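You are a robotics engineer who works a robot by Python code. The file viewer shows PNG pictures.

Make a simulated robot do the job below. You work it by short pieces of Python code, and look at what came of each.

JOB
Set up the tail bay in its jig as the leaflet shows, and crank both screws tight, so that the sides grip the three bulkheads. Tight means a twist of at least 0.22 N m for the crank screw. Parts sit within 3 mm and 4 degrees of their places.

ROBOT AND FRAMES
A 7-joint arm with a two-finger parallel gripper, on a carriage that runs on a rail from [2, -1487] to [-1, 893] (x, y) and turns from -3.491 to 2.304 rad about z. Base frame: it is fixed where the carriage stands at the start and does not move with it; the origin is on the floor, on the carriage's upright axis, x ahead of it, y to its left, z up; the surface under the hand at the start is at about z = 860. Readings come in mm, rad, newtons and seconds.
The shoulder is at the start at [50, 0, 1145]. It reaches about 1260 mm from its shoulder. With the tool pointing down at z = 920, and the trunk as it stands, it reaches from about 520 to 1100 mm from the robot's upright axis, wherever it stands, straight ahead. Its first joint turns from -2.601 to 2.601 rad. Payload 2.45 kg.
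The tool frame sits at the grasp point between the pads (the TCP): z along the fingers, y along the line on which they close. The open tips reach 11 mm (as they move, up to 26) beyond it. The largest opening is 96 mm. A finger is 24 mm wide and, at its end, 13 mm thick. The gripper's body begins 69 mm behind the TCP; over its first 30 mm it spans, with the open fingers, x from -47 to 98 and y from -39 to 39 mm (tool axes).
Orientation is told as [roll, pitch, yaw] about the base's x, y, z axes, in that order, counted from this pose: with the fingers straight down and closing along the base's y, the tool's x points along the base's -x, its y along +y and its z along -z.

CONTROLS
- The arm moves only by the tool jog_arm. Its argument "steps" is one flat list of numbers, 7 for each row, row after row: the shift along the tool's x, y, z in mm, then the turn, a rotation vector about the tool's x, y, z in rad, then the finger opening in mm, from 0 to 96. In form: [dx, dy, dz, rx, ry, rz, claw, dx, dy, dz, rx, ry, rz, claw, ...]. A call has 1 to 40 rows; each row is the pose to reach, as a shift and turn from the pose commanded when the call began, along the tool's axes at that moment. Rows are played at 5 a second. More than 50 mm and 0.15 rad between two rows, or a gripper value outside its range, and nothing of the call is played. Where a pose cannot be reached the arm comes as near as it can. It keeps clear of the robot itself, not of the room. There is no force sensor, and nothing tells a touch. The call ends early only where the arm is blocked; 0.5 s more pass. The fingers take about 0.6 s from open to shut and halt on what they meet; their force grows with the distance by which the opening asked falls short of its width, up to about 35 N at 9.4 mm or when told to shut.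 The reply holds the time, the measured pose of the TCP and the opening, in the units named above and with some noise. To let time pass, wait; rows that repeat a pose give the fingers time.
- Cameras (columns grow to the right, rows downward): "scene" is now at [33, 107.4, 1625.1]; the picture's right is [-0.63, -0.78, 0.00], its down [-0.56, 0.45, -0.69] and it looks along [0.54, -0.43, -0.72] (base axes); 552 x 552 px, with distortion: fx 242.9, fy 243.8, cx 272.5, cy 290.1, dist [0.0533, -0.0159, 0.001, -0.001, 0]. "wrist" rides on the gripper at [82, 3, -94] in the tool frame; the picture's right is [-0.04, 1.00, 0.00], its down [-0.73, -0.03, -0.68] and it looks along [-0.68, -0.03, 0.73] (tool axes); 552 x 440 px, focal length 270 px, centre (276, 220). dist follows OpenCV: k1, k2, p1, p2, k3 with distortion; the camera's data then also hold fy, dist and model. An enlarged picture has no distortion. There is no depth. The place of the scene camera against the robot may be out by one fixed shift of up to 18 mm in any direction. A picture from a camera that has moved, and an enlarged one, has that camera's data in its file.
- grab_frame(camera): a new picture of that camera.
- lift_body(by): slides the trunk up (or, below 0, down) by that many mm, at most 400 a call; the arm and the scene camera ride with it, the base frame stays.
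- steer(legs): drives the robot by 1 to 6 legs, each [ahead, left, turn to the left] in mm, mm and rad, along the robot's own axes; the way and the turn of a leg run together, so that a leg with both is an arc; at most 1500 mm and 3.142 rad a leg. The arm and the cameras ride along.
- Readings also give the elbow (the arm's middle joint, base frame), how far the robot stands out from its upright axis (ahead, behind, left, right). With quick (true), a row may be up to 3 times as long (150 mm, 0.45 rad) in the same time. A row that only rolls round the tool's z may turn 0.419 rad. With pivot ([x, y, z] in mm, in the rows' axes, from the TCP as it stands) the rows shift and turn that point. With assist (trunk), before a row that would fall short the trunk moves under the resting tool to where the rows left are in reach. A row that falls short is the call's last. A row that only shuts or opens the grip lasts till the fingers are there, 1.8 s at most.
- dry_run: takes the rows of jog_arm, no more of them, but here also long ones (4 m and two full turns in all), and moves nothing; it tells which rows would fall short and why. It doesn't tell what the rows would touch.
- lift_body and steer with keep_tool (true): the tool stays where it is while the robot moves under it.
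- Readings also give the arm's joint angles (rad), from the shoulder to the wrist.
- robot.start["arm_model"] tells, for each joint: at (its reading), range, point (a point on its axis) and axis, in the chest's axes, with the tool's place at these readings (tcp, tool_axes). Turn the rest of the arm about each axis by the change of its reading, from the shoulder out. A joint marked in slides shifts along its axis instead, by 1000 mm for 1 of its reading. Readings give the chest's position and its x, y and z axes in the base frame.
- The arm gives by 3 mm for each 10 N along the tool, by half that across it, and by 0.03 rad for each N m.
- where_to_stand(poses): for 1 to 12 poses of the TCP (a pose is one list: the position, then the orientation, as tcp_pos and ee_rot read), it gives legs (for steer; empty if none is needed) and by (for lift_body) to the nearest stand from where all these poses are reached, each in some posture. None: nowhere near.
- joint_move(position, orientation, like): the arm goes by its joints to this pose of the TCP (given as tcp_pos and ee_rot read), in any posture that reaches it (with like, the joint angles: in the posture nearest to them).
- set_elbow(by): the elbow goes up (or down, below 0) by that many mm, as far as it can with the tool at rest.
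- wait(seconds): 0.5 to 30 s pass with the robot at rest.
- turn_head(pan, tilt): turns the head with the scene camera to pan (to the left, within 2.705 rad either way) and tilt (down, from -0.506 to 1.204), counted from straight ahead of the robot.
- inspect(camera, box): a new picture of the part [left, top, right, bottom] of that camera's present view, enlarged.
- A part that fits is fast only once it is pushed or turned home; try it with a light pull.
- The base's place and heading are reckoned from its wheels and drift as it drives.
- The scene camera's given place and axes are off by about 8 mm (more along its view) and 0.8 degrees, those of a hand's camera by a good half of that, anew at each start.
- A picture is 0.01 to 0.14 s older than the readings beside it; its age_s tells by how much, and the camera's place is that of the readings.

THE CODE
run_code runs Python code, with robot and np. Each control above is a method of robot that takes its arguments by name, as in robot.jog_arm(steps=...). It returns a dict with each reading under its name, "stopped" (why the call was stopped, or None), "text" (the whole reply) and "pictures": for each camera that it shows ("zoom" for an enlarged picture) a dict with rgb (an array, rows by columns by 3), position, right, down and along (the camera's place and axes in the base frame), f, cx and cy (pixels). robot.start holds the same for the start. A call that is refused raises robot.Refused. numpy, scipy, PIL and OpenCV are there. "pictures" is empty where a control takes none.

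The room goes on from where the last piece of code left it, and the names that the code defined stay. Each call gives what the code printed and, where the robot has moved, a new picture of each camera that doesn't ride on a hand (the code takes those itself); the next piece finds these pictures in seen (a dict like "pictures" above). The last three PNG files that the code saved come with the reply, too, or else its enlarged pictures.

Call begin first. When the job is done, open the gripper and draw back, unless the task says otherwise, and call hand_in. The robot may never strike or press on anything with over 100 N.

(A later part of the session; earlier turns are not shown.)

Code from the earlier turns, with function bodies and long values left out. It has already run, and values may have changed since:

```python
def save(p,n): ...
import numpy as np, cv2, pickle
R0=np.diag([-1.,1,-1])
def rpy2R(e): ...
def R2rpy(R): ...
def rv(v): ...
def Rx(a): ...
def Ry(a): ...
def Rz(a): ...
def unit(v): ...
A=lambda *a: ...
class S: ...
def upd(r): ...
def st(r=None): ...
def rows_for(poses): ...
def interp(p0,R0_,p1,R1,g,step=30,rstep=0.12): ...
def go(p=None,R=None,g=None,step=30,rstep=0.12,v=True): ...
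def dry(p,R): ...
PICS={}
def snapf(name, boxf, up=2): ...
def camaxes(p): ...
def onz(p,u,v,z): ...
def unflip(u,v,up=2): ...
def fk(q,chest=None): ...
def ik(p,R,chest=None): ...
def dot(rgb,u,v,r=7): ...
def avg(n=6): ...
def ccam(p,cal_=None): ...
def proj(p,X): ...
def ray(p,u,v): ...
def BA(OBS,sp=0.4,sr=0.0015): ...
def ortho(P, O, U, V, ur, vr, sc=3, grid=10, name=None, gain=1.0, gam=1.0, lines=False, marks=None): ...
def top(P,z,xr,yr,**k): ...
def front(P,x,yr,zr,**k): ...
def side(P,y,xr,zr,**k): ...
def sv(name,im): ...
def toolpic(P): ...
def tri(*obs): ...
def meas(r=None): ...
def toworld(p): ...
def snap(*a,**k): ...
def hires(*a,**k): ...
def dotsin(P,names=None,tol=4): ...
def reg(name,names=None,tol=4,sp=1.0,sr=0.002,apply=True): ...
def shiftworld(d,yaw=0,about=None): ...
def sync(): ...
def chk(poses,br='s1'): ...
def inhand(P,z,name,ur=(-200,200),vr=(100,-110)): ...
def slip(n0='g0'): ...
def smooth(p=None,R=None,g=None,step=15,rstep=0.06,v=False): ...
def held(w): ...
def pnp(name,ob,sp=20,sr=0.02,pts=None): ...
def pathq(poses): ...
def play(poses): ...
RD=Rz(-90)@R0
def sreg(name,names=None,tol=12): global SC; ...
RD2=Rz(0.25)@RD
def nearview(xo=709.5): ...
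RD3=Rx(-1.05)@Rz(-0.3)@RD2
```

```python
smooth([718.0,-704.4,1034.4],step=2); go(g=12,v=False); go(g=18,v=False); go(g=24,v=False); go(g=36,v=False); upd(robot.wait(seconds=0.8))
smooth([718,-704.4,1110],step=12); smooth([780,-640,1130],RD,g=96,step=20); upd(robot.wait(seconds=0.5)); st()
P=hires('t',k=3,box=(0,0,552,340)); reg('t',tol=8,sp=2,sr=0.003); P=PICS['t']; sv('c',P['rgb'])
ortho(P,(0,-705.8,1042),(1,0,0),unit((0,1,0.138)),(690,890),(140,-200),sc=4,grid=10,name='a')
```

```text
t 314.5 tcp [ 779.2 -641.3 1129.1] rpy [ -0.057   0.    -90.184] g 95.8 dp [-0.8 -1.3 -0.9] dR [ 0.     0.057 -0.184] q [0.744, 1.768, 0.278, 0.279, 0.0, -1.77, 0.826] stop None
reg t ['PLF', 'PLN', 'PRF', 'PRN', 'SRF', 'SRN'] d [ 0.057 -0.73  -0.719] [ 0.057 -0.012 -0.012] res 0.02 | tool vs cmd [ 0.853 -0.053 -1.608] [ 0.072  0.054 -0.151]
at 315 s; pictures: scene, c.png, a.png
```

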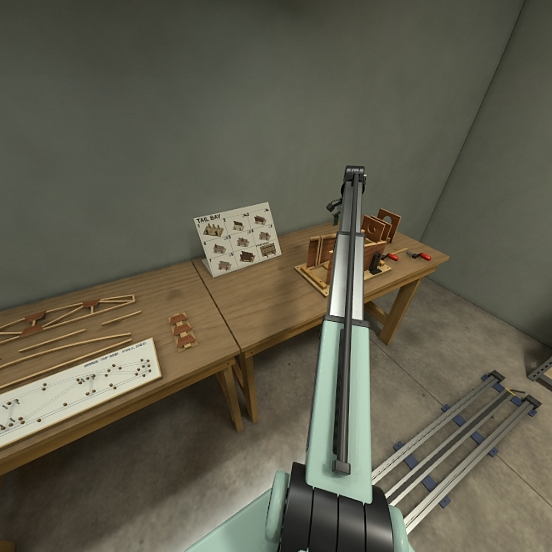

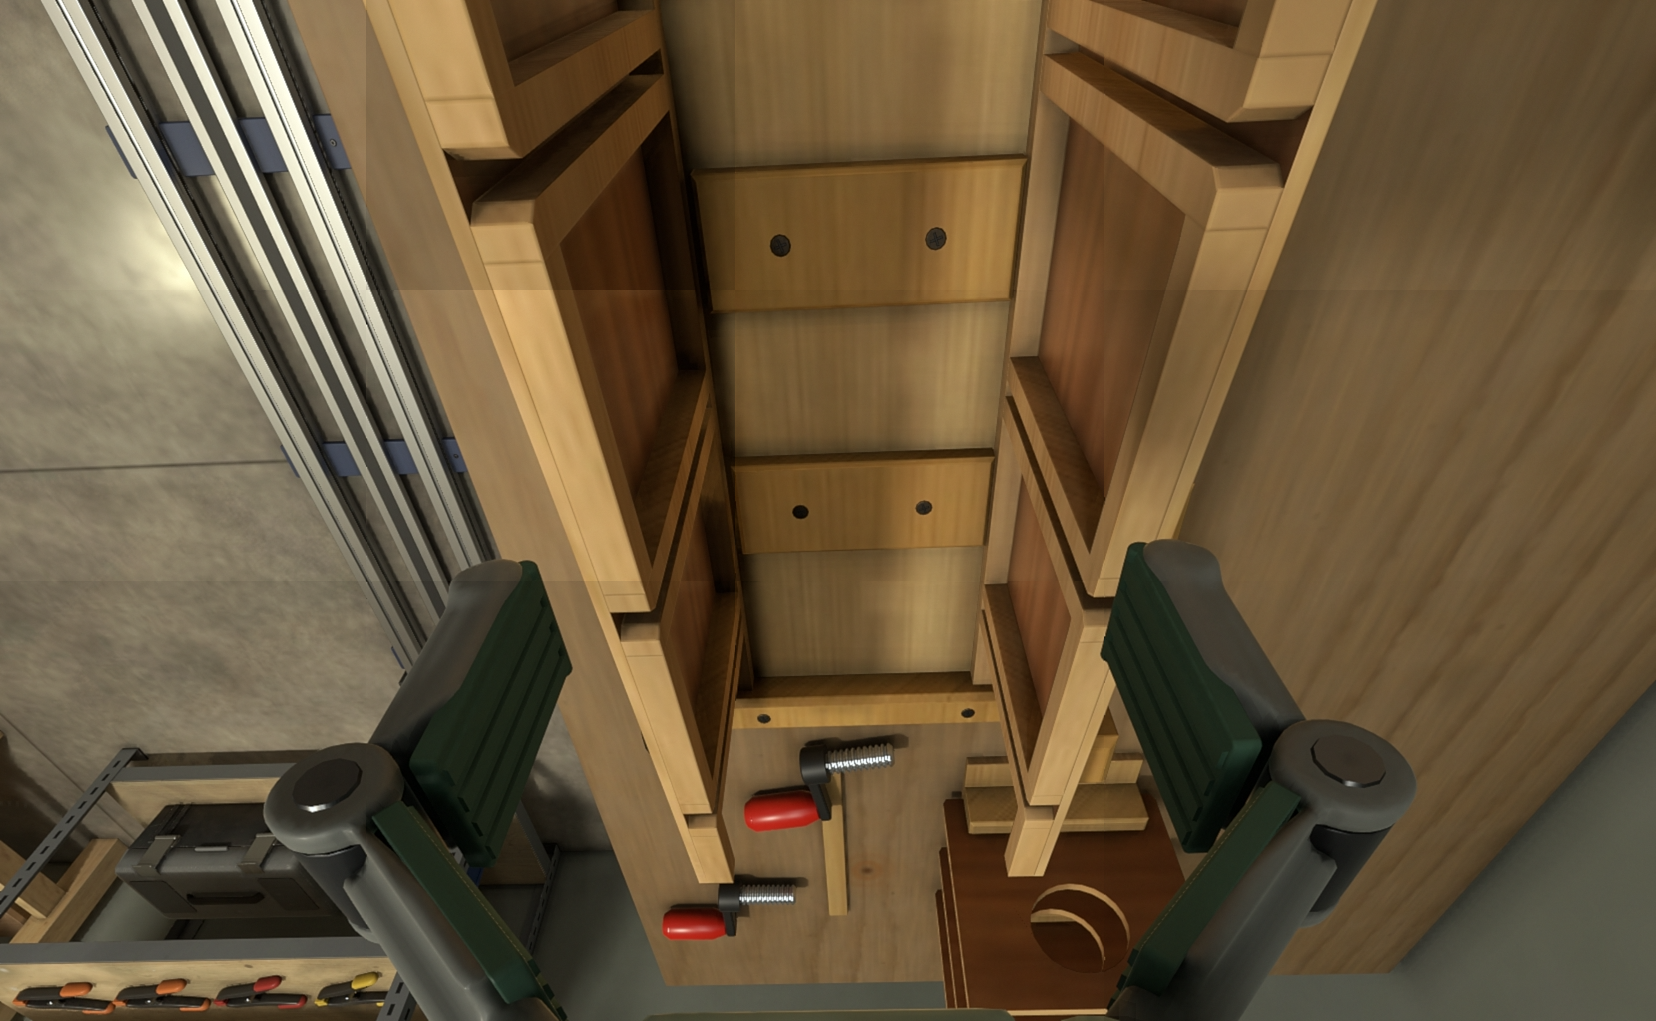

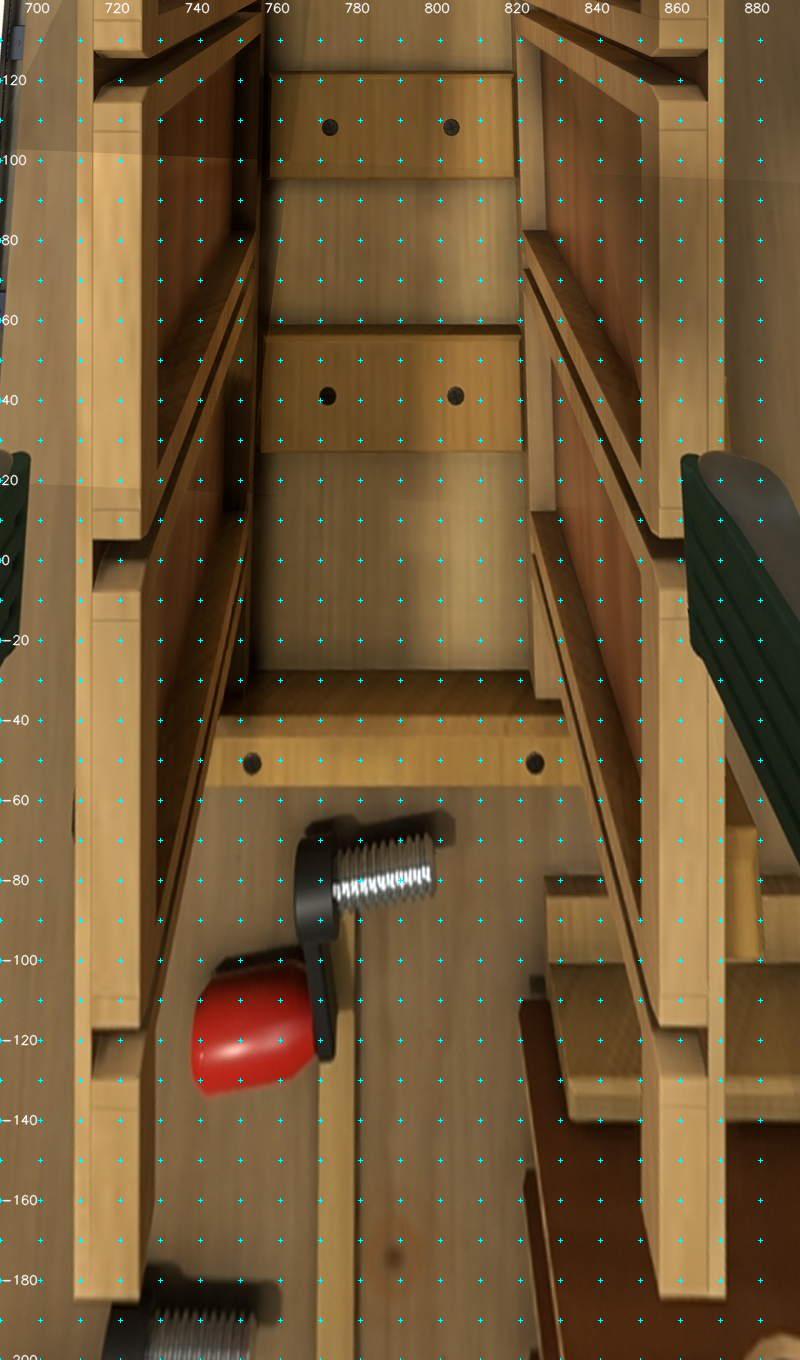

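```python
smooth([780,-300,1170],Rz(-20)@R0,step=40,rstep=0.13)
r=upd(robot.lift_body(by=55)); r=upd(robot.steer(legs=[[0,-830,0]])); sync(); print(r['chest position'],r['chest axes'],S.p)
upd(robot.turn_head(pan=-0.15,tilt=0.72))
for p,R in [([790,-760,1140],Rz(90)@R0),([790,-700,1130],Rz(80)@Ry(15)@R0),([780,-650,1130],Rz(-90)@R0)]:
    if R[1,0]>0.9: smooth(None,R0,rstep=0.14)
    smooth(p,R,step=40,rstep=0.14); upd(robot.wait(seconds=0.5)); snap('t',sv=False); reg('t',tol=8,sp=5,sr=0.004)
```

```text
[1.7, -792.2, 1197.2] [[0.9998, -0.0176, 0.0003], [0.0176, 0.9998, -0.0001], [-0.0003, 0.0001, 1.0]] [  777.4 -1140.9  1223. ]
reg t ['PLF', 'PLN', 'PRF', 'PRN', 'SLF', 'SLN'] d [0.45  0.05  0.568] [ 0.054 -0.017  0.025] res 0.08 | tool vs cmd [1.641 1.128 0.963] [ 0.266 -0.18  -0.064]
reg t ['PLF', 'PLN', 'PRF', 'PRN', 'SLF', 'SLN'] d [-1.116  0.785 -0.536] [ 0.135 -0.107 -0.069] res 0.05 | tool vs cmd [0.614 0.827 1.634] [ 0.037 -0.224 -0.188]
reg t ['PLF', 'PLN', 'PRF', 'PRN', 'SRF', 'SRN'] d [0.289 0.239 0.162] [ 0.055  0.064 -0.02 ] res 0.07 | tool vs cmd [0.291 0.867 1.413] [ 0.235 -0.258  0.192]
at 341 s; pictures: scene
```

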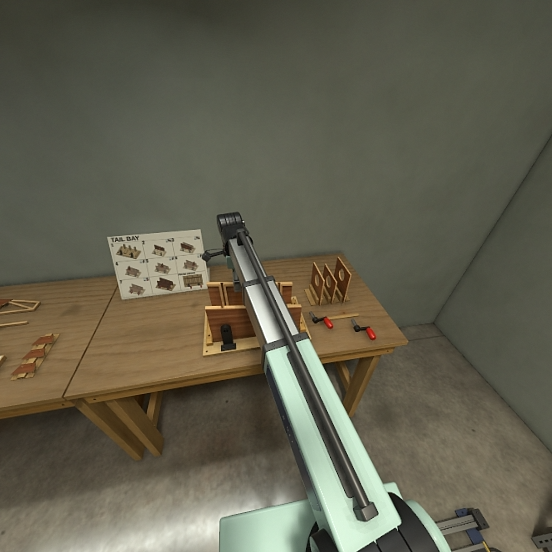

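```python
smooth([900,-960,1140],Rz(-90)@R0,step=35); upd(robot.wait(seconds=0.5)); P=hires('bk1',k=3,box=(80,0,480,340))
smooth([885,-1085,1110],R0,step=30,rstep=0.14); upd(robot.wait(seconds=0.5)); st(); P=hires('bk2',k=3,box=(0,0,552,340))
snap('b','scene',[290,235,382,327],sv=False)
sv('a',np.hstack([top('bk2',z,(830,1010),(y+25,y-25),sc=5,grid=5) for y,z in ((-1024,1023),(-1085,1005),(-1145,1039))]))
sv('d',np.hstack([side('bk1',y,(830,1010),(850,1060),sc=2.9) for y in (-1021.5,-1082,-1142)]))
front('bk2',846,(-990,-1180),(855,1060),sc=5,grid=5,name='c')
```

```text
t 348.9 tcp [  884.8 -1084.9  1110.7] rpy [ 0.     0.115 -0.115] g 95.8 dp [-0.2  0.1  0.7] dR [ 0.     0.115 -0.115] q [0.318, 1.716, 0.216, 0.216, 0.0, -1.719, -0.335] stop None
at 349 s; pictures: scene, a.png, d.png, c.png
```

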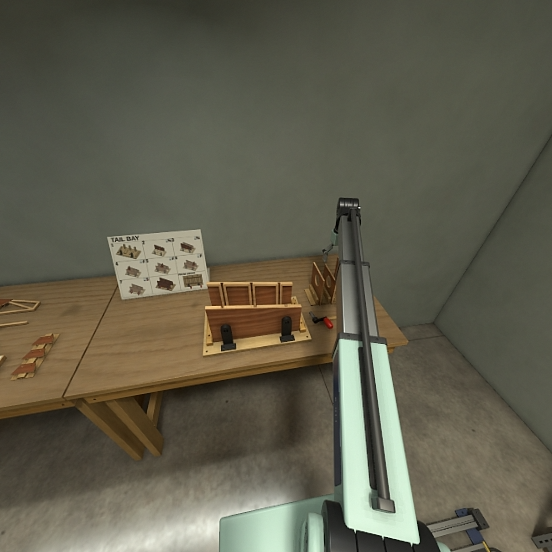

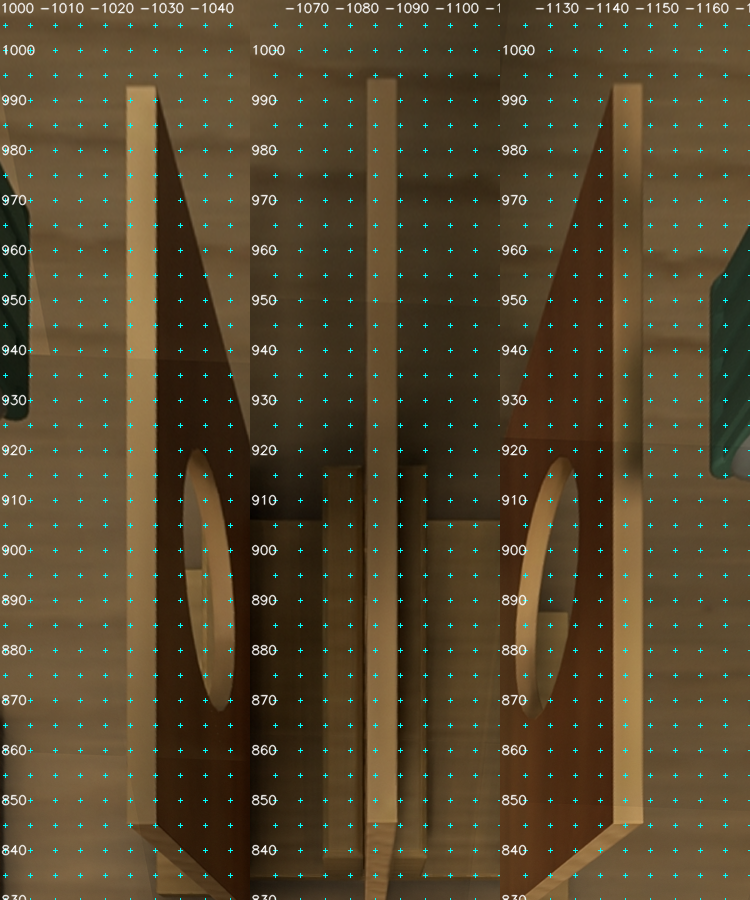

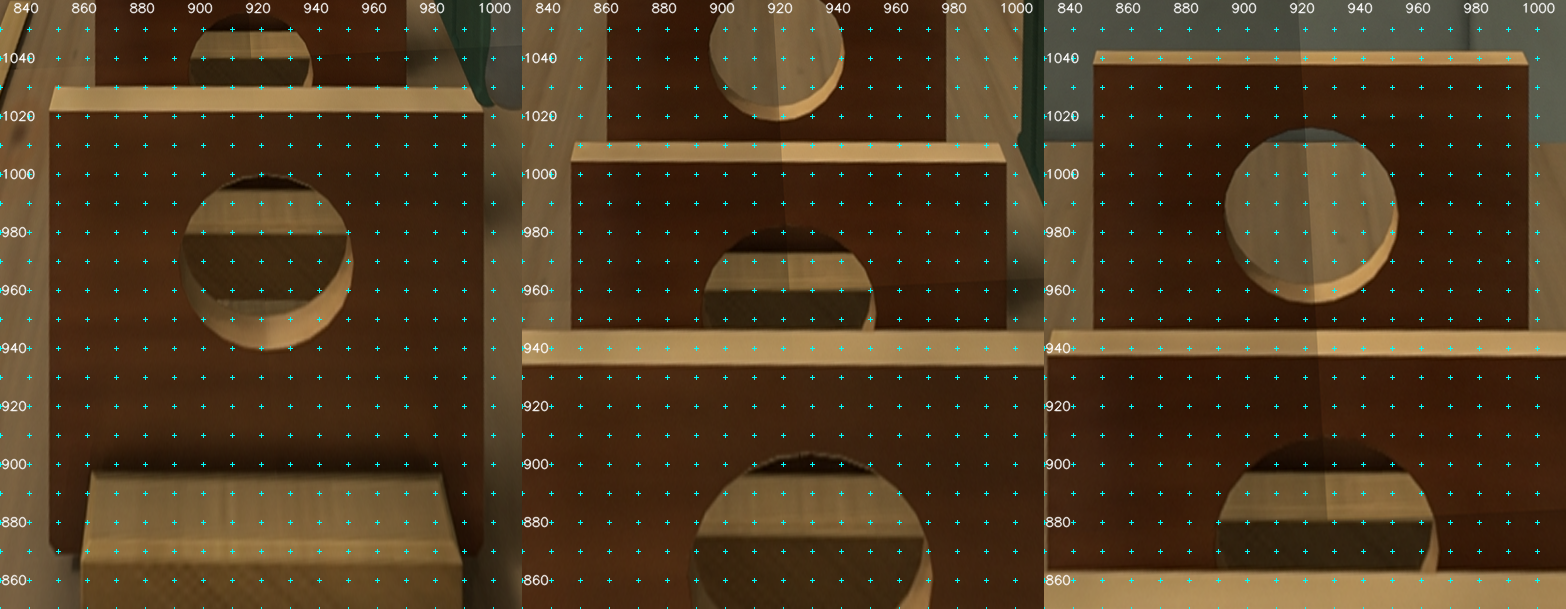

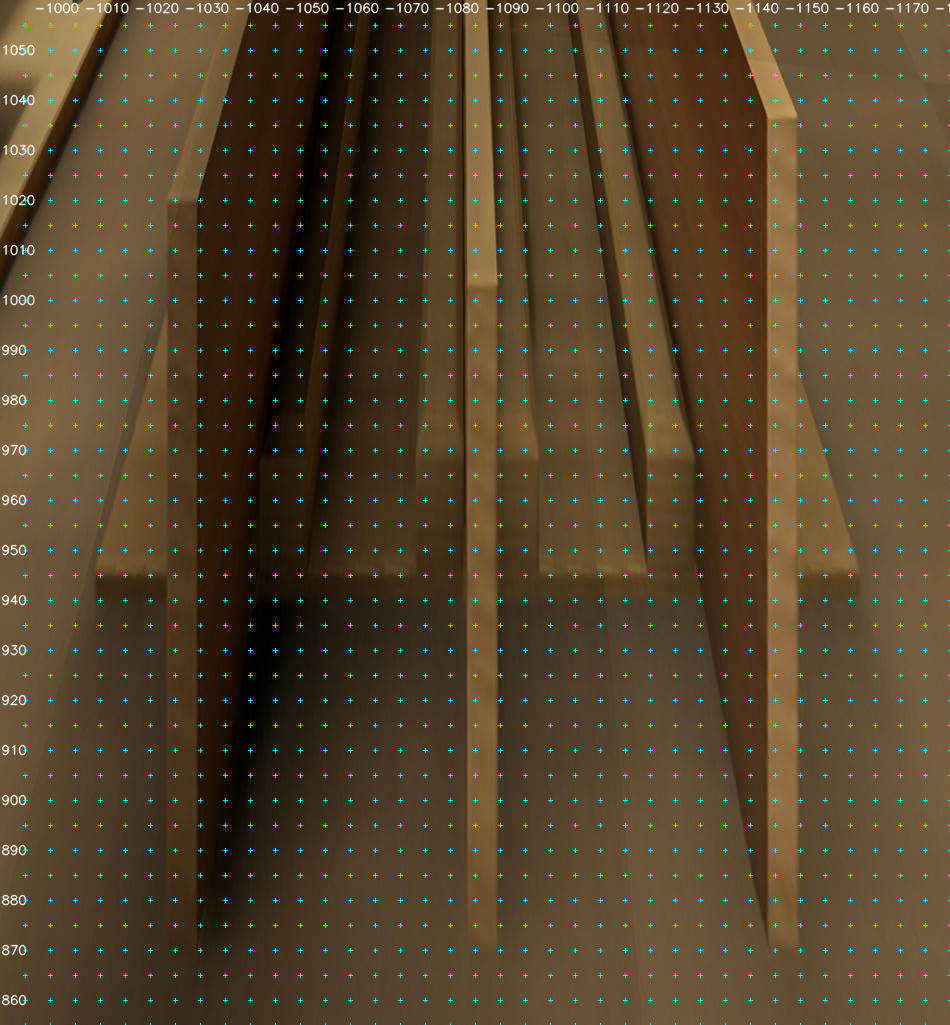

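```python
def overbk(y,zt):
    smooth([903.3,y,zt+45],R0,g=30,step=25); upd(robot.wait(seconds=0.5)); st()
    P=hires('t',k=3,box=(184,0,368,340)); Q=toolpic(P)
    a=ortho(Q,(0,0,45),(0,1,0),(1,0,0),(-25,25),(75,-105),sc=5,grid=5)
    b=ortho(Q,(57,0,0),(0,1,0),(0,0,1),(-25,25),(40,220),sc=5,grid=5)
    sv('a',np.hstack([a,b]))
overbk(-1146.4,1037)
```

```text
t 350.9 tcp [  902.6 -1147.7  1082.3] rpy [ 0.     0.229 -0.115] g 30.3 dp [-0.7 -1.3  0.3] dR [ 0.     0.229 -0.115] q [0.377, 1.679, 0.234, 0.234, 0.0, -1.682, -0.393] stop None
at 351 s; pictures: scene, a.png
```

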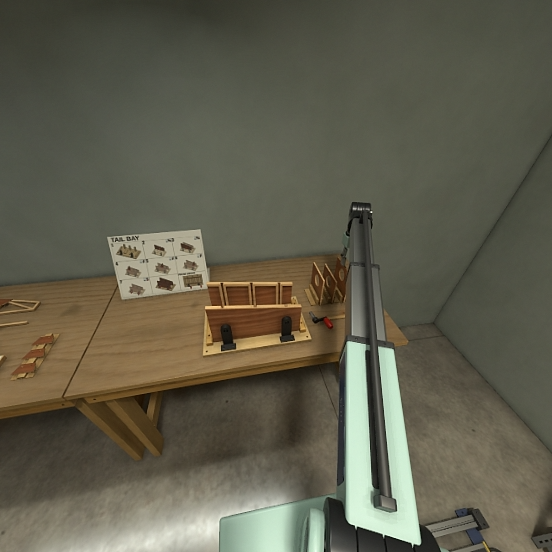

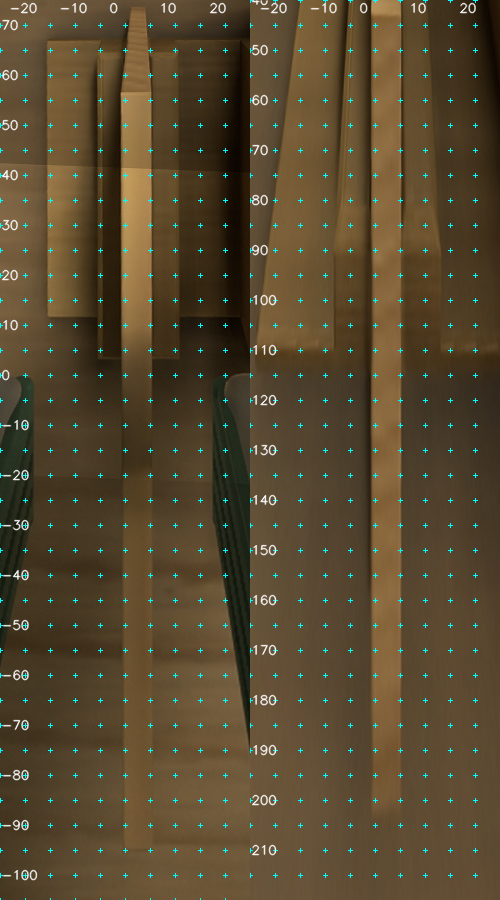

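```python
def pickbk(y,zt):
    smooth([903.3,y,zt-3],g=24,step=10); go(g=10,v=False); go(g=0,v=False); upd(robot.wait(seconds=0.8)); st()
    S.Rpick=meas()[1]
    smooth([903.3,y,zt+45],step=8); held(6); upd(robot.wait(seconds=0.5)); st()
def bkhand(H):
    P=hires('t',k=3,box=(184,0,368,340)); Q=toolpic(P)
    a=ortho(Q,(0,0,-4),(0,1,0),(1,0,0),(-25,25),(75,-105),sc=5,grid=5)
    b=ortho(Q,(57,0,0),(0,1,0),(0,0,1),(-25,25),(-10,170),sc=5,grid=5)
    sv('a',np.hstack([a,b]))
pickbk(-1144.7,1037); bkhand(171); snap('b','scene',[290,225,382,317])
```

```text
t 355.1 tcp [  903.4 -1144.7  1033.9] rpy [0.    0.229 0.   ] g 6.1 dp [ 0.1  0.  -0.1] dR [ 0.     0.229 -0.   ] q [0.374, 1.628, 0.232, 0.232, -0.002, -1.632, -0.389] stop None
t 357.8 tcp [  902.8 -1143.1  1082. ] rpy [0.344 0.115 0.057] g 6.1 dp [-0.5  1.6  0. ] dR [0.344 0.115 0.057] q [0.374, 1.681, 0.234, 0.234, 0.003, -1.684, -0.391] stop None
at 358 s; pictures: scene, a.png, b.png
```

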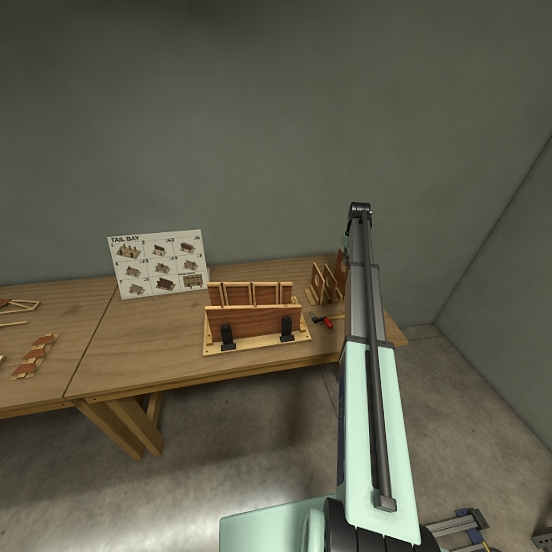

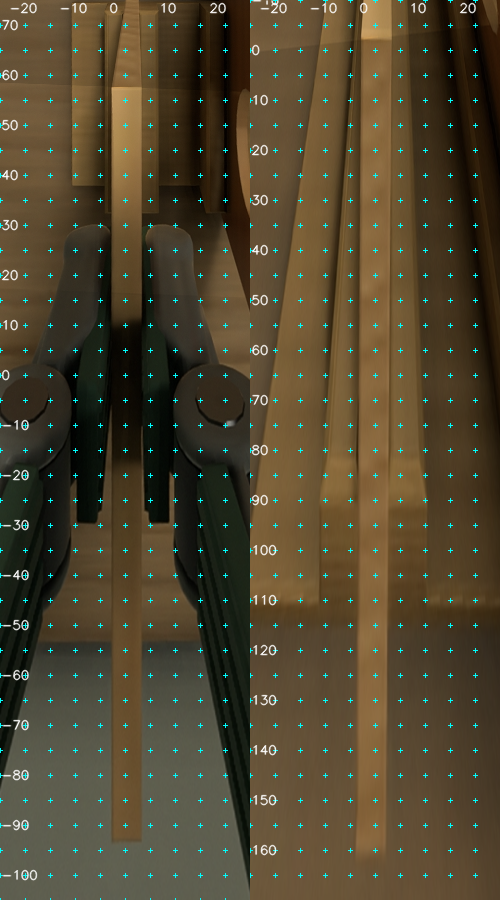

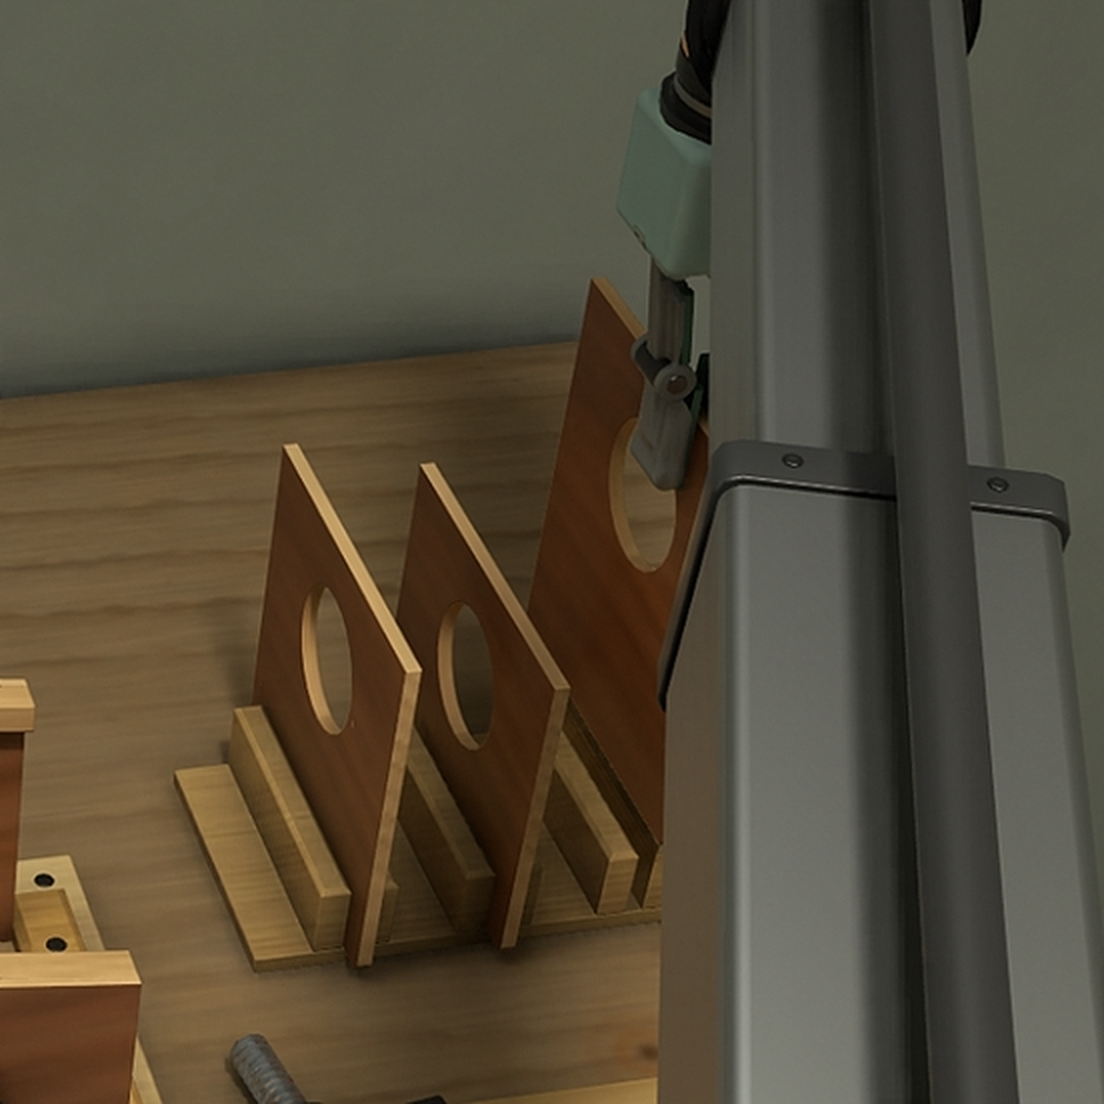

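```python
smooth([890,-1140,1252],step=20); held(6); smooth([772.6,-585.2,1252],step=28); held(6)
smooth([772.6,-585.2,1232],step=6); upd(robot.wait(seconds=0.5)); st()
def bkview(yg,zt,xn=57.3,H=171,ztop=-4.5):
    P=hires('t',k=3,box=(0,0,552,300)); reg('t',tol=6,sp=1.5,sr=0.003); P=PICS['t']
    if 'tcp2' in P:
        for c in ((xn,0.2,ztop),(xn-0.8,-0.8,ztop+H),(xn-150.8,-0.8,ztop+H)): print(P['tcp2']+P['Rt2']@A(*c))
    snap('b','scene',[190,215,320,345],sv=False)
    sv('a',np.hstack([top(P,zt,(695,760),(yg+25,yg-25),sc=10,grid=5),top(P,zt,(835,900),(yg+25,yg-25),sc=10,grid=5)])); sv('c',P['rgb']); sv('d',cv2.resize(PICS['b']['rgb'],None,fx=1.6,fy=1.6))
bkview(-585.4,1059)
```

```text
t 369.5 tcp [ 772.8 -585.5 1233.6] rpy [0.344 0.115 0.057] g 6.1 dp [ 0.2 -0.3  1.6] dR [0.344 0.115 0.057] q [-0.297, 1.894, 0.166, 0.166, 0.005, -1.895, 0.281] stop None
reg t ['CFL', 'PLF', 'PLN', 'PRF', 'PRN', 'SLF', 'SRF'] d [0.201 1.292 0.806] [-0.046 -0.076  0.04 ] res 0.03 | tool vs cmd [-0.47   0.164  1.491] [ 0.299  0.072 -0.011]
[ 714.836 -584.849 1238.062]
[ 715.416 -584.96  1067.063]
[ 865.416 -584.988 1066.879]
at 369 s; pictures: scene, a.png, c.png, d.png
```

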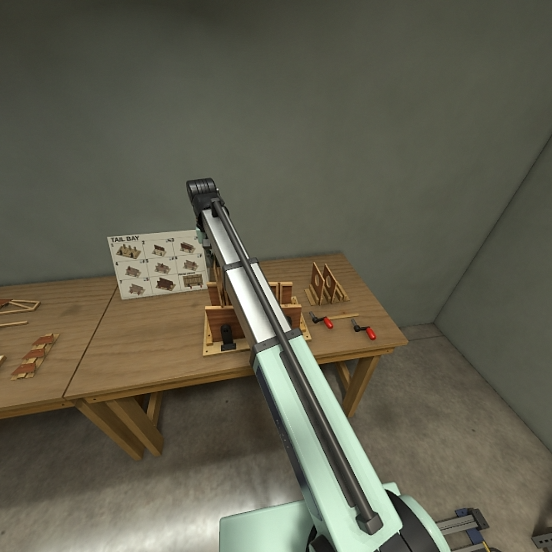

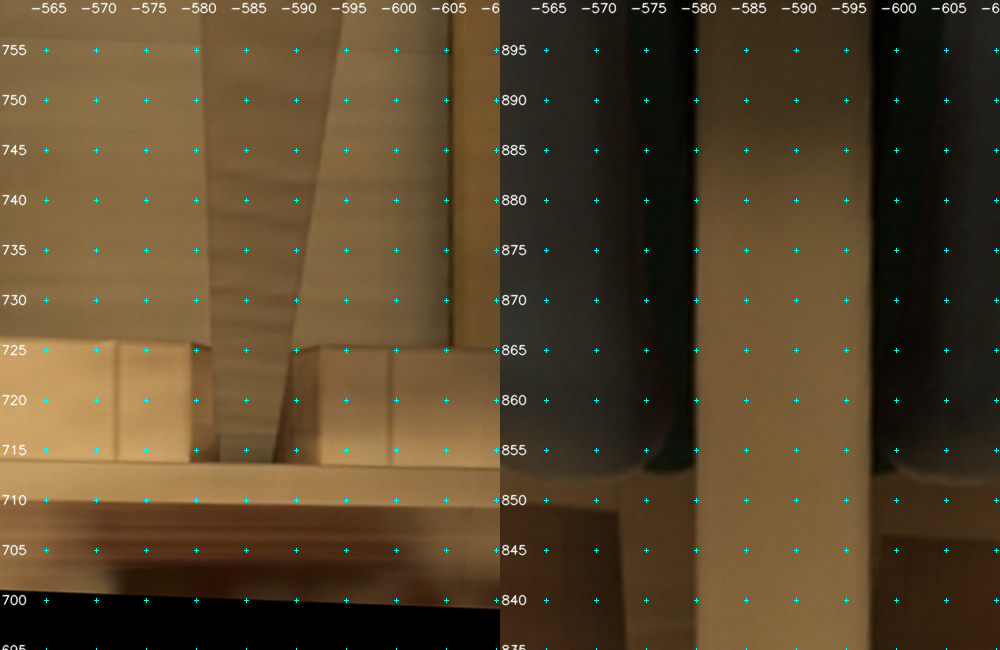

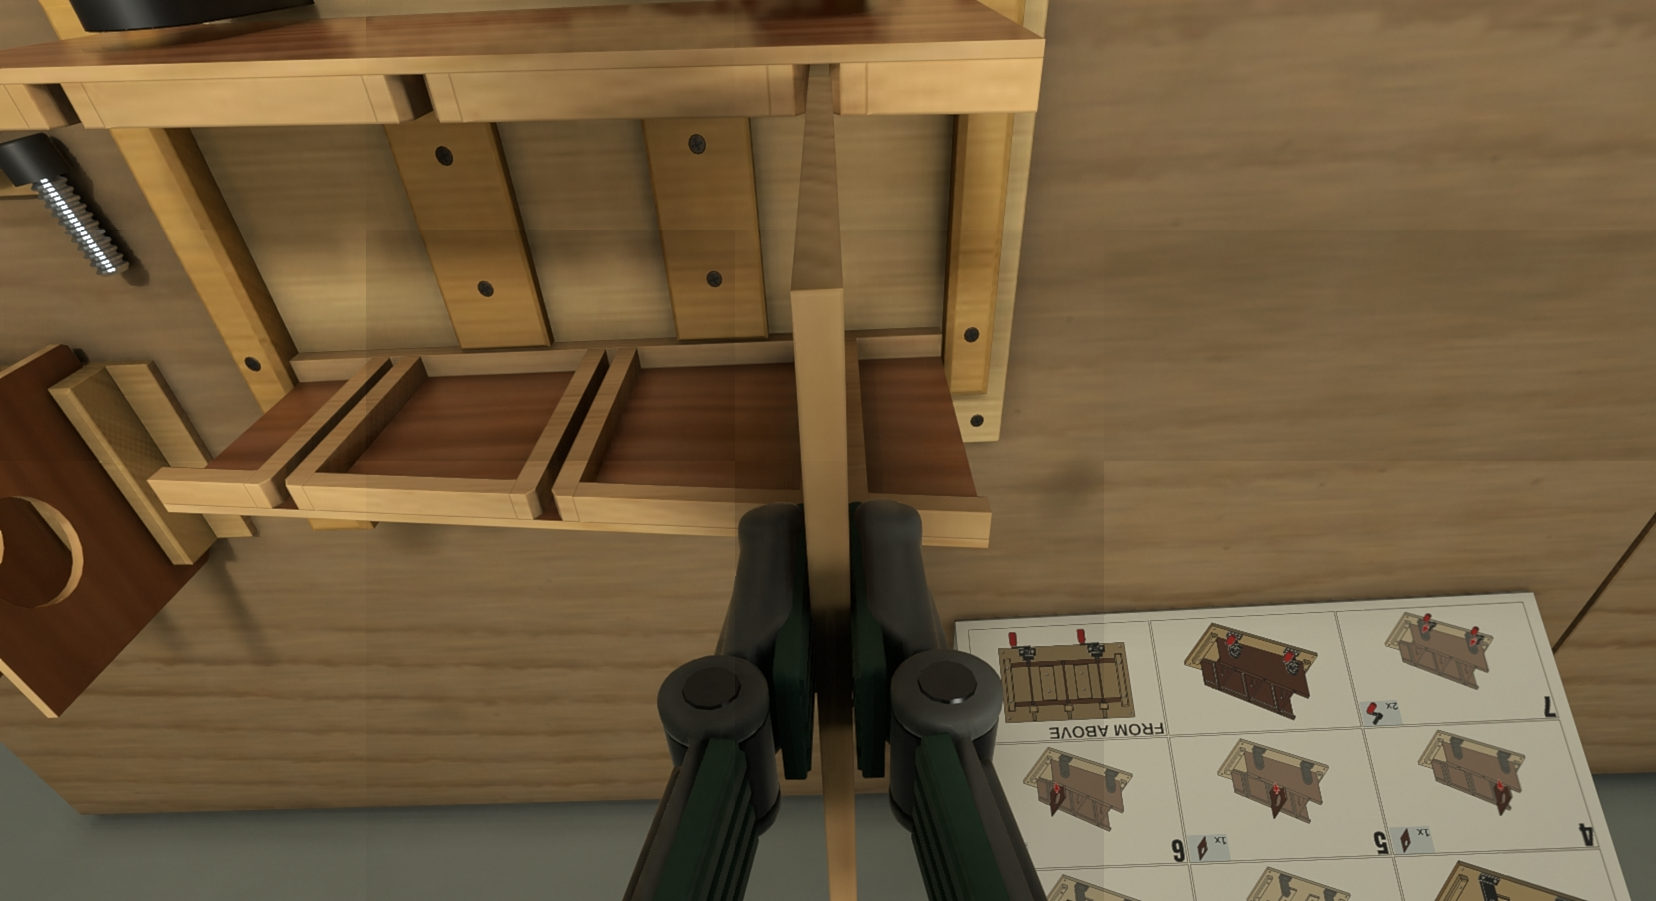

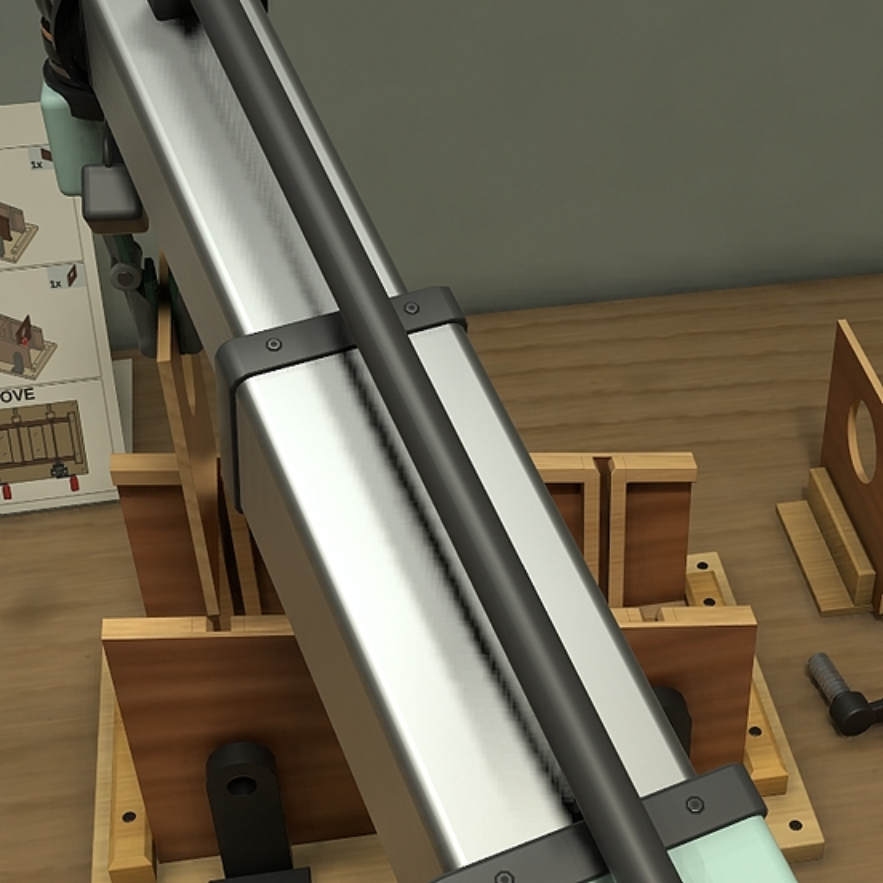

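```python
smooth([772.6,-585.8,1207],step=3); upd(robot.wait(seconds=0.5)); st(); bkview(-585.4,1059)
```

```text
t 372.7 tcp [ 772.5 -584.6 1207.4] rpy [0.229 0.115 0.057] g 6.1 dp [-0.1  1.2  0.4] dR [0.229 0.115 0.057] q [-0.297, 1.864, 0.162, 0.162, 0.005, -1.866, 0.281] stop None
reg t ['CFL', 'PLF', 'PLN', 'PRF', 'PRN', 'SLF', 'SRF'] d [ 0.343  0.444 -0.095] [-0.025 -0.008 -0.044] res 0.04 | tool vs cmd [-0.166  0.734  1.237] [0.228 0.04  0.008]
[ 715.133 -584.894 1212.779]
[ 715.814 -585.208 1041.782]
[ 865.825 -585.183 1041.675]
at 373 s; pictures: scene, a.png, c.png, d.png
```

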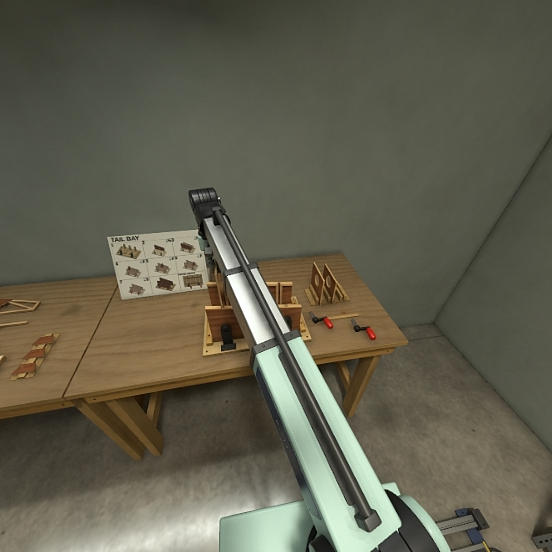

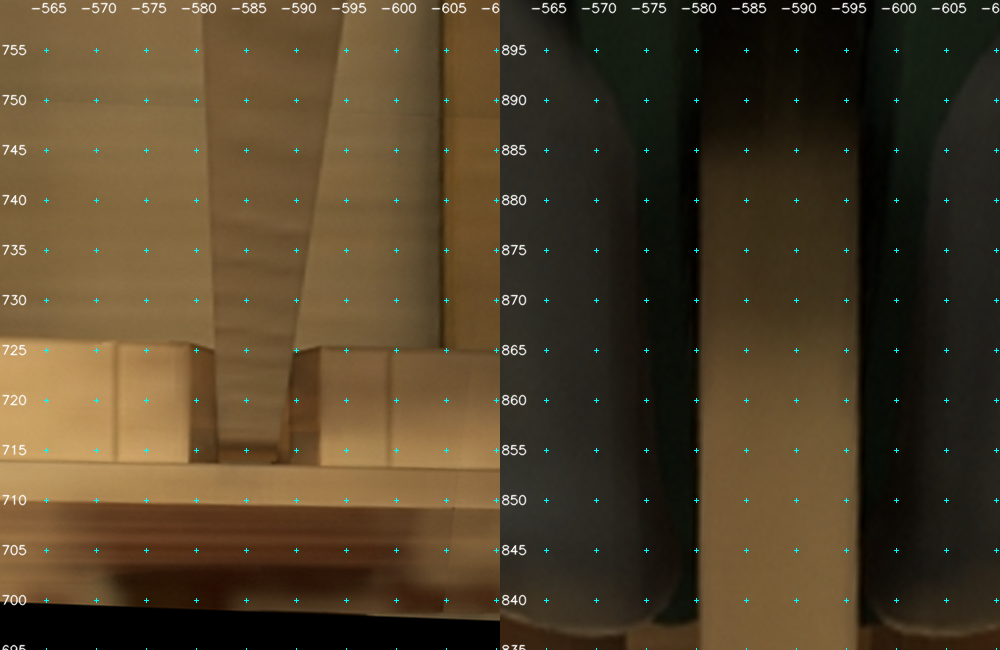

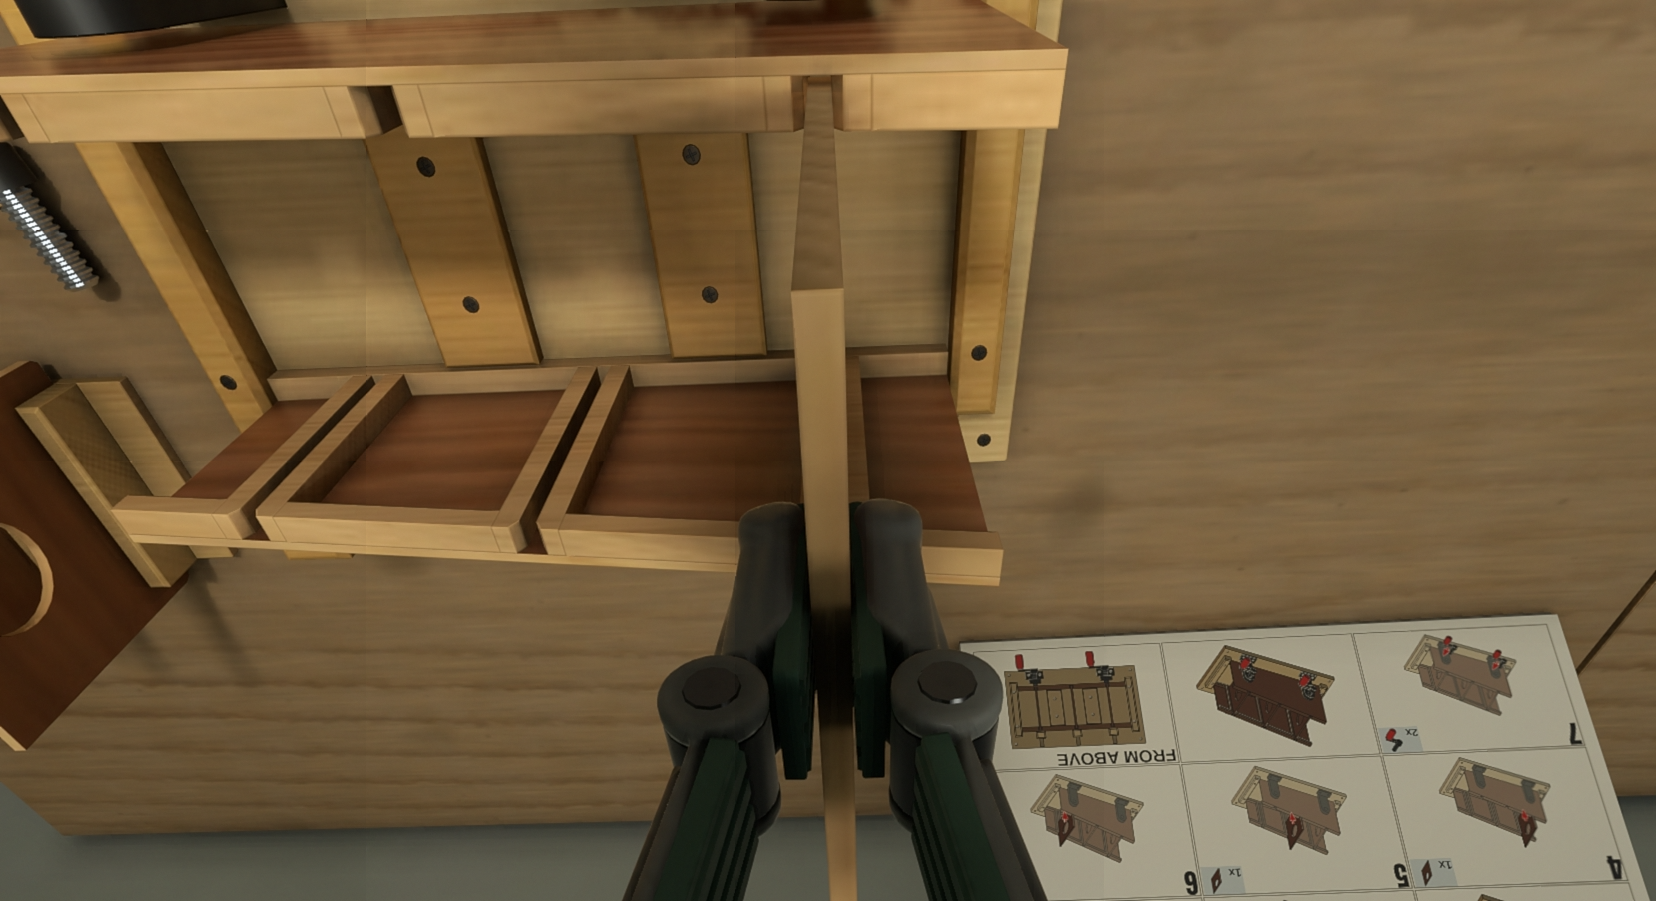

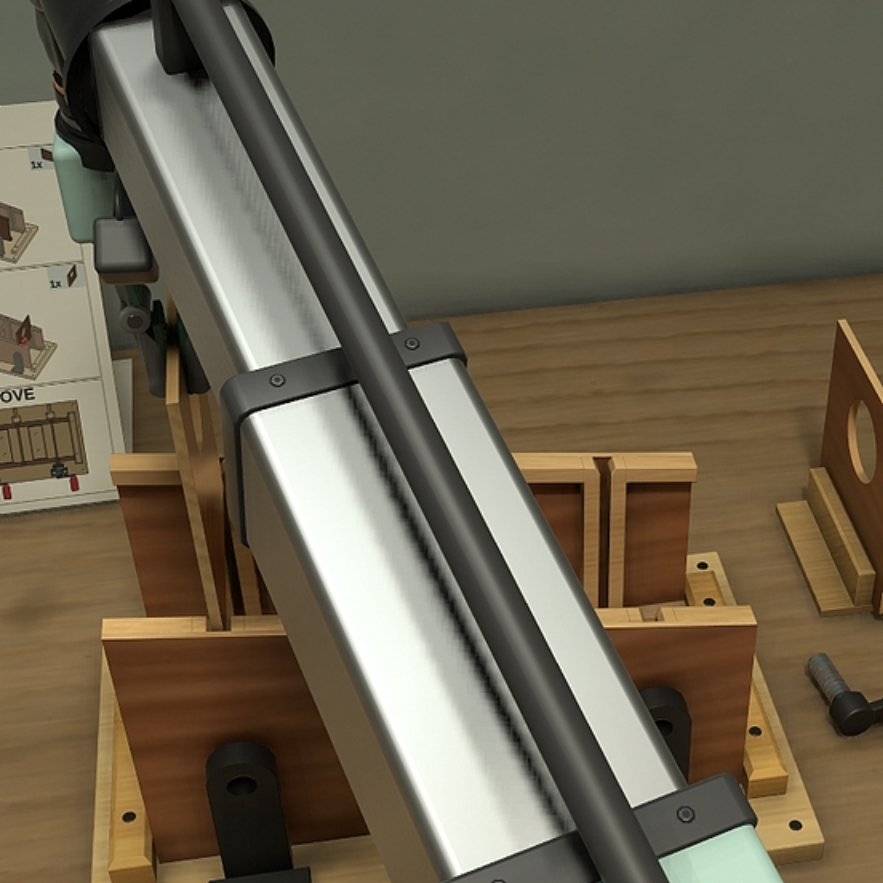

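```python
smooth([772.4,-586.2,1130],step=7); st(); smooth([772.4,-586.2,1062],step=7); st(); smooth([772.4,-586.2,1053],step=2); upd(robot.wait(seconds=0.5)); st(); bkview(-585.4,1059)
```

```text
t 376.3 tcp [ 772.3 -585.9 1130.4] rpy [0.344 0.115 0.057] g 6.1 dp [-0.1  0.3  0.4] dR [0.344 0.115 0.057] q [-0.297, 1.768, 0.152, 0.154, 0.005, -1.77, 0.279] stop None
t 379.5 tcp [ 772.7 -585.7 1064.3] rpy [0.344 0.115 0.057] g 6.1 dp [0.3 0.5 2.3] dR [0.344 0.115 0.057] q [-0.297, 1.681, 0.147, 0.148, 0.005, -1.681, 0.279] stop None
t 381.6 tcp [ 772.3 -585.4 1055.8] rpy [0.344 0.115 0.057] g 6.1 dp [-0.1  0.8  2.8] dR [0.344 0.115 0.057] q [-0.297, 1.67, 0.147, 0.148, 0.005, -1.672, 0.279] stop None
reg t ['CFL', 'PLF', 'PRF', 'SLF'] d [-0.785  0.93   0.242] [0.043 0.026 0.01 ] res 0.02 | tool vs cmd [-0.21   0.936  2.786] [0.307 0.104 0.001]
[ 714.902 -585.091 1060.39 ]
[ 715.393 -585.174  889.4  ]
[ 865.381 -585.166  889.129]
at 382 s; pictures: scene, a.png, c.png, d.png
```

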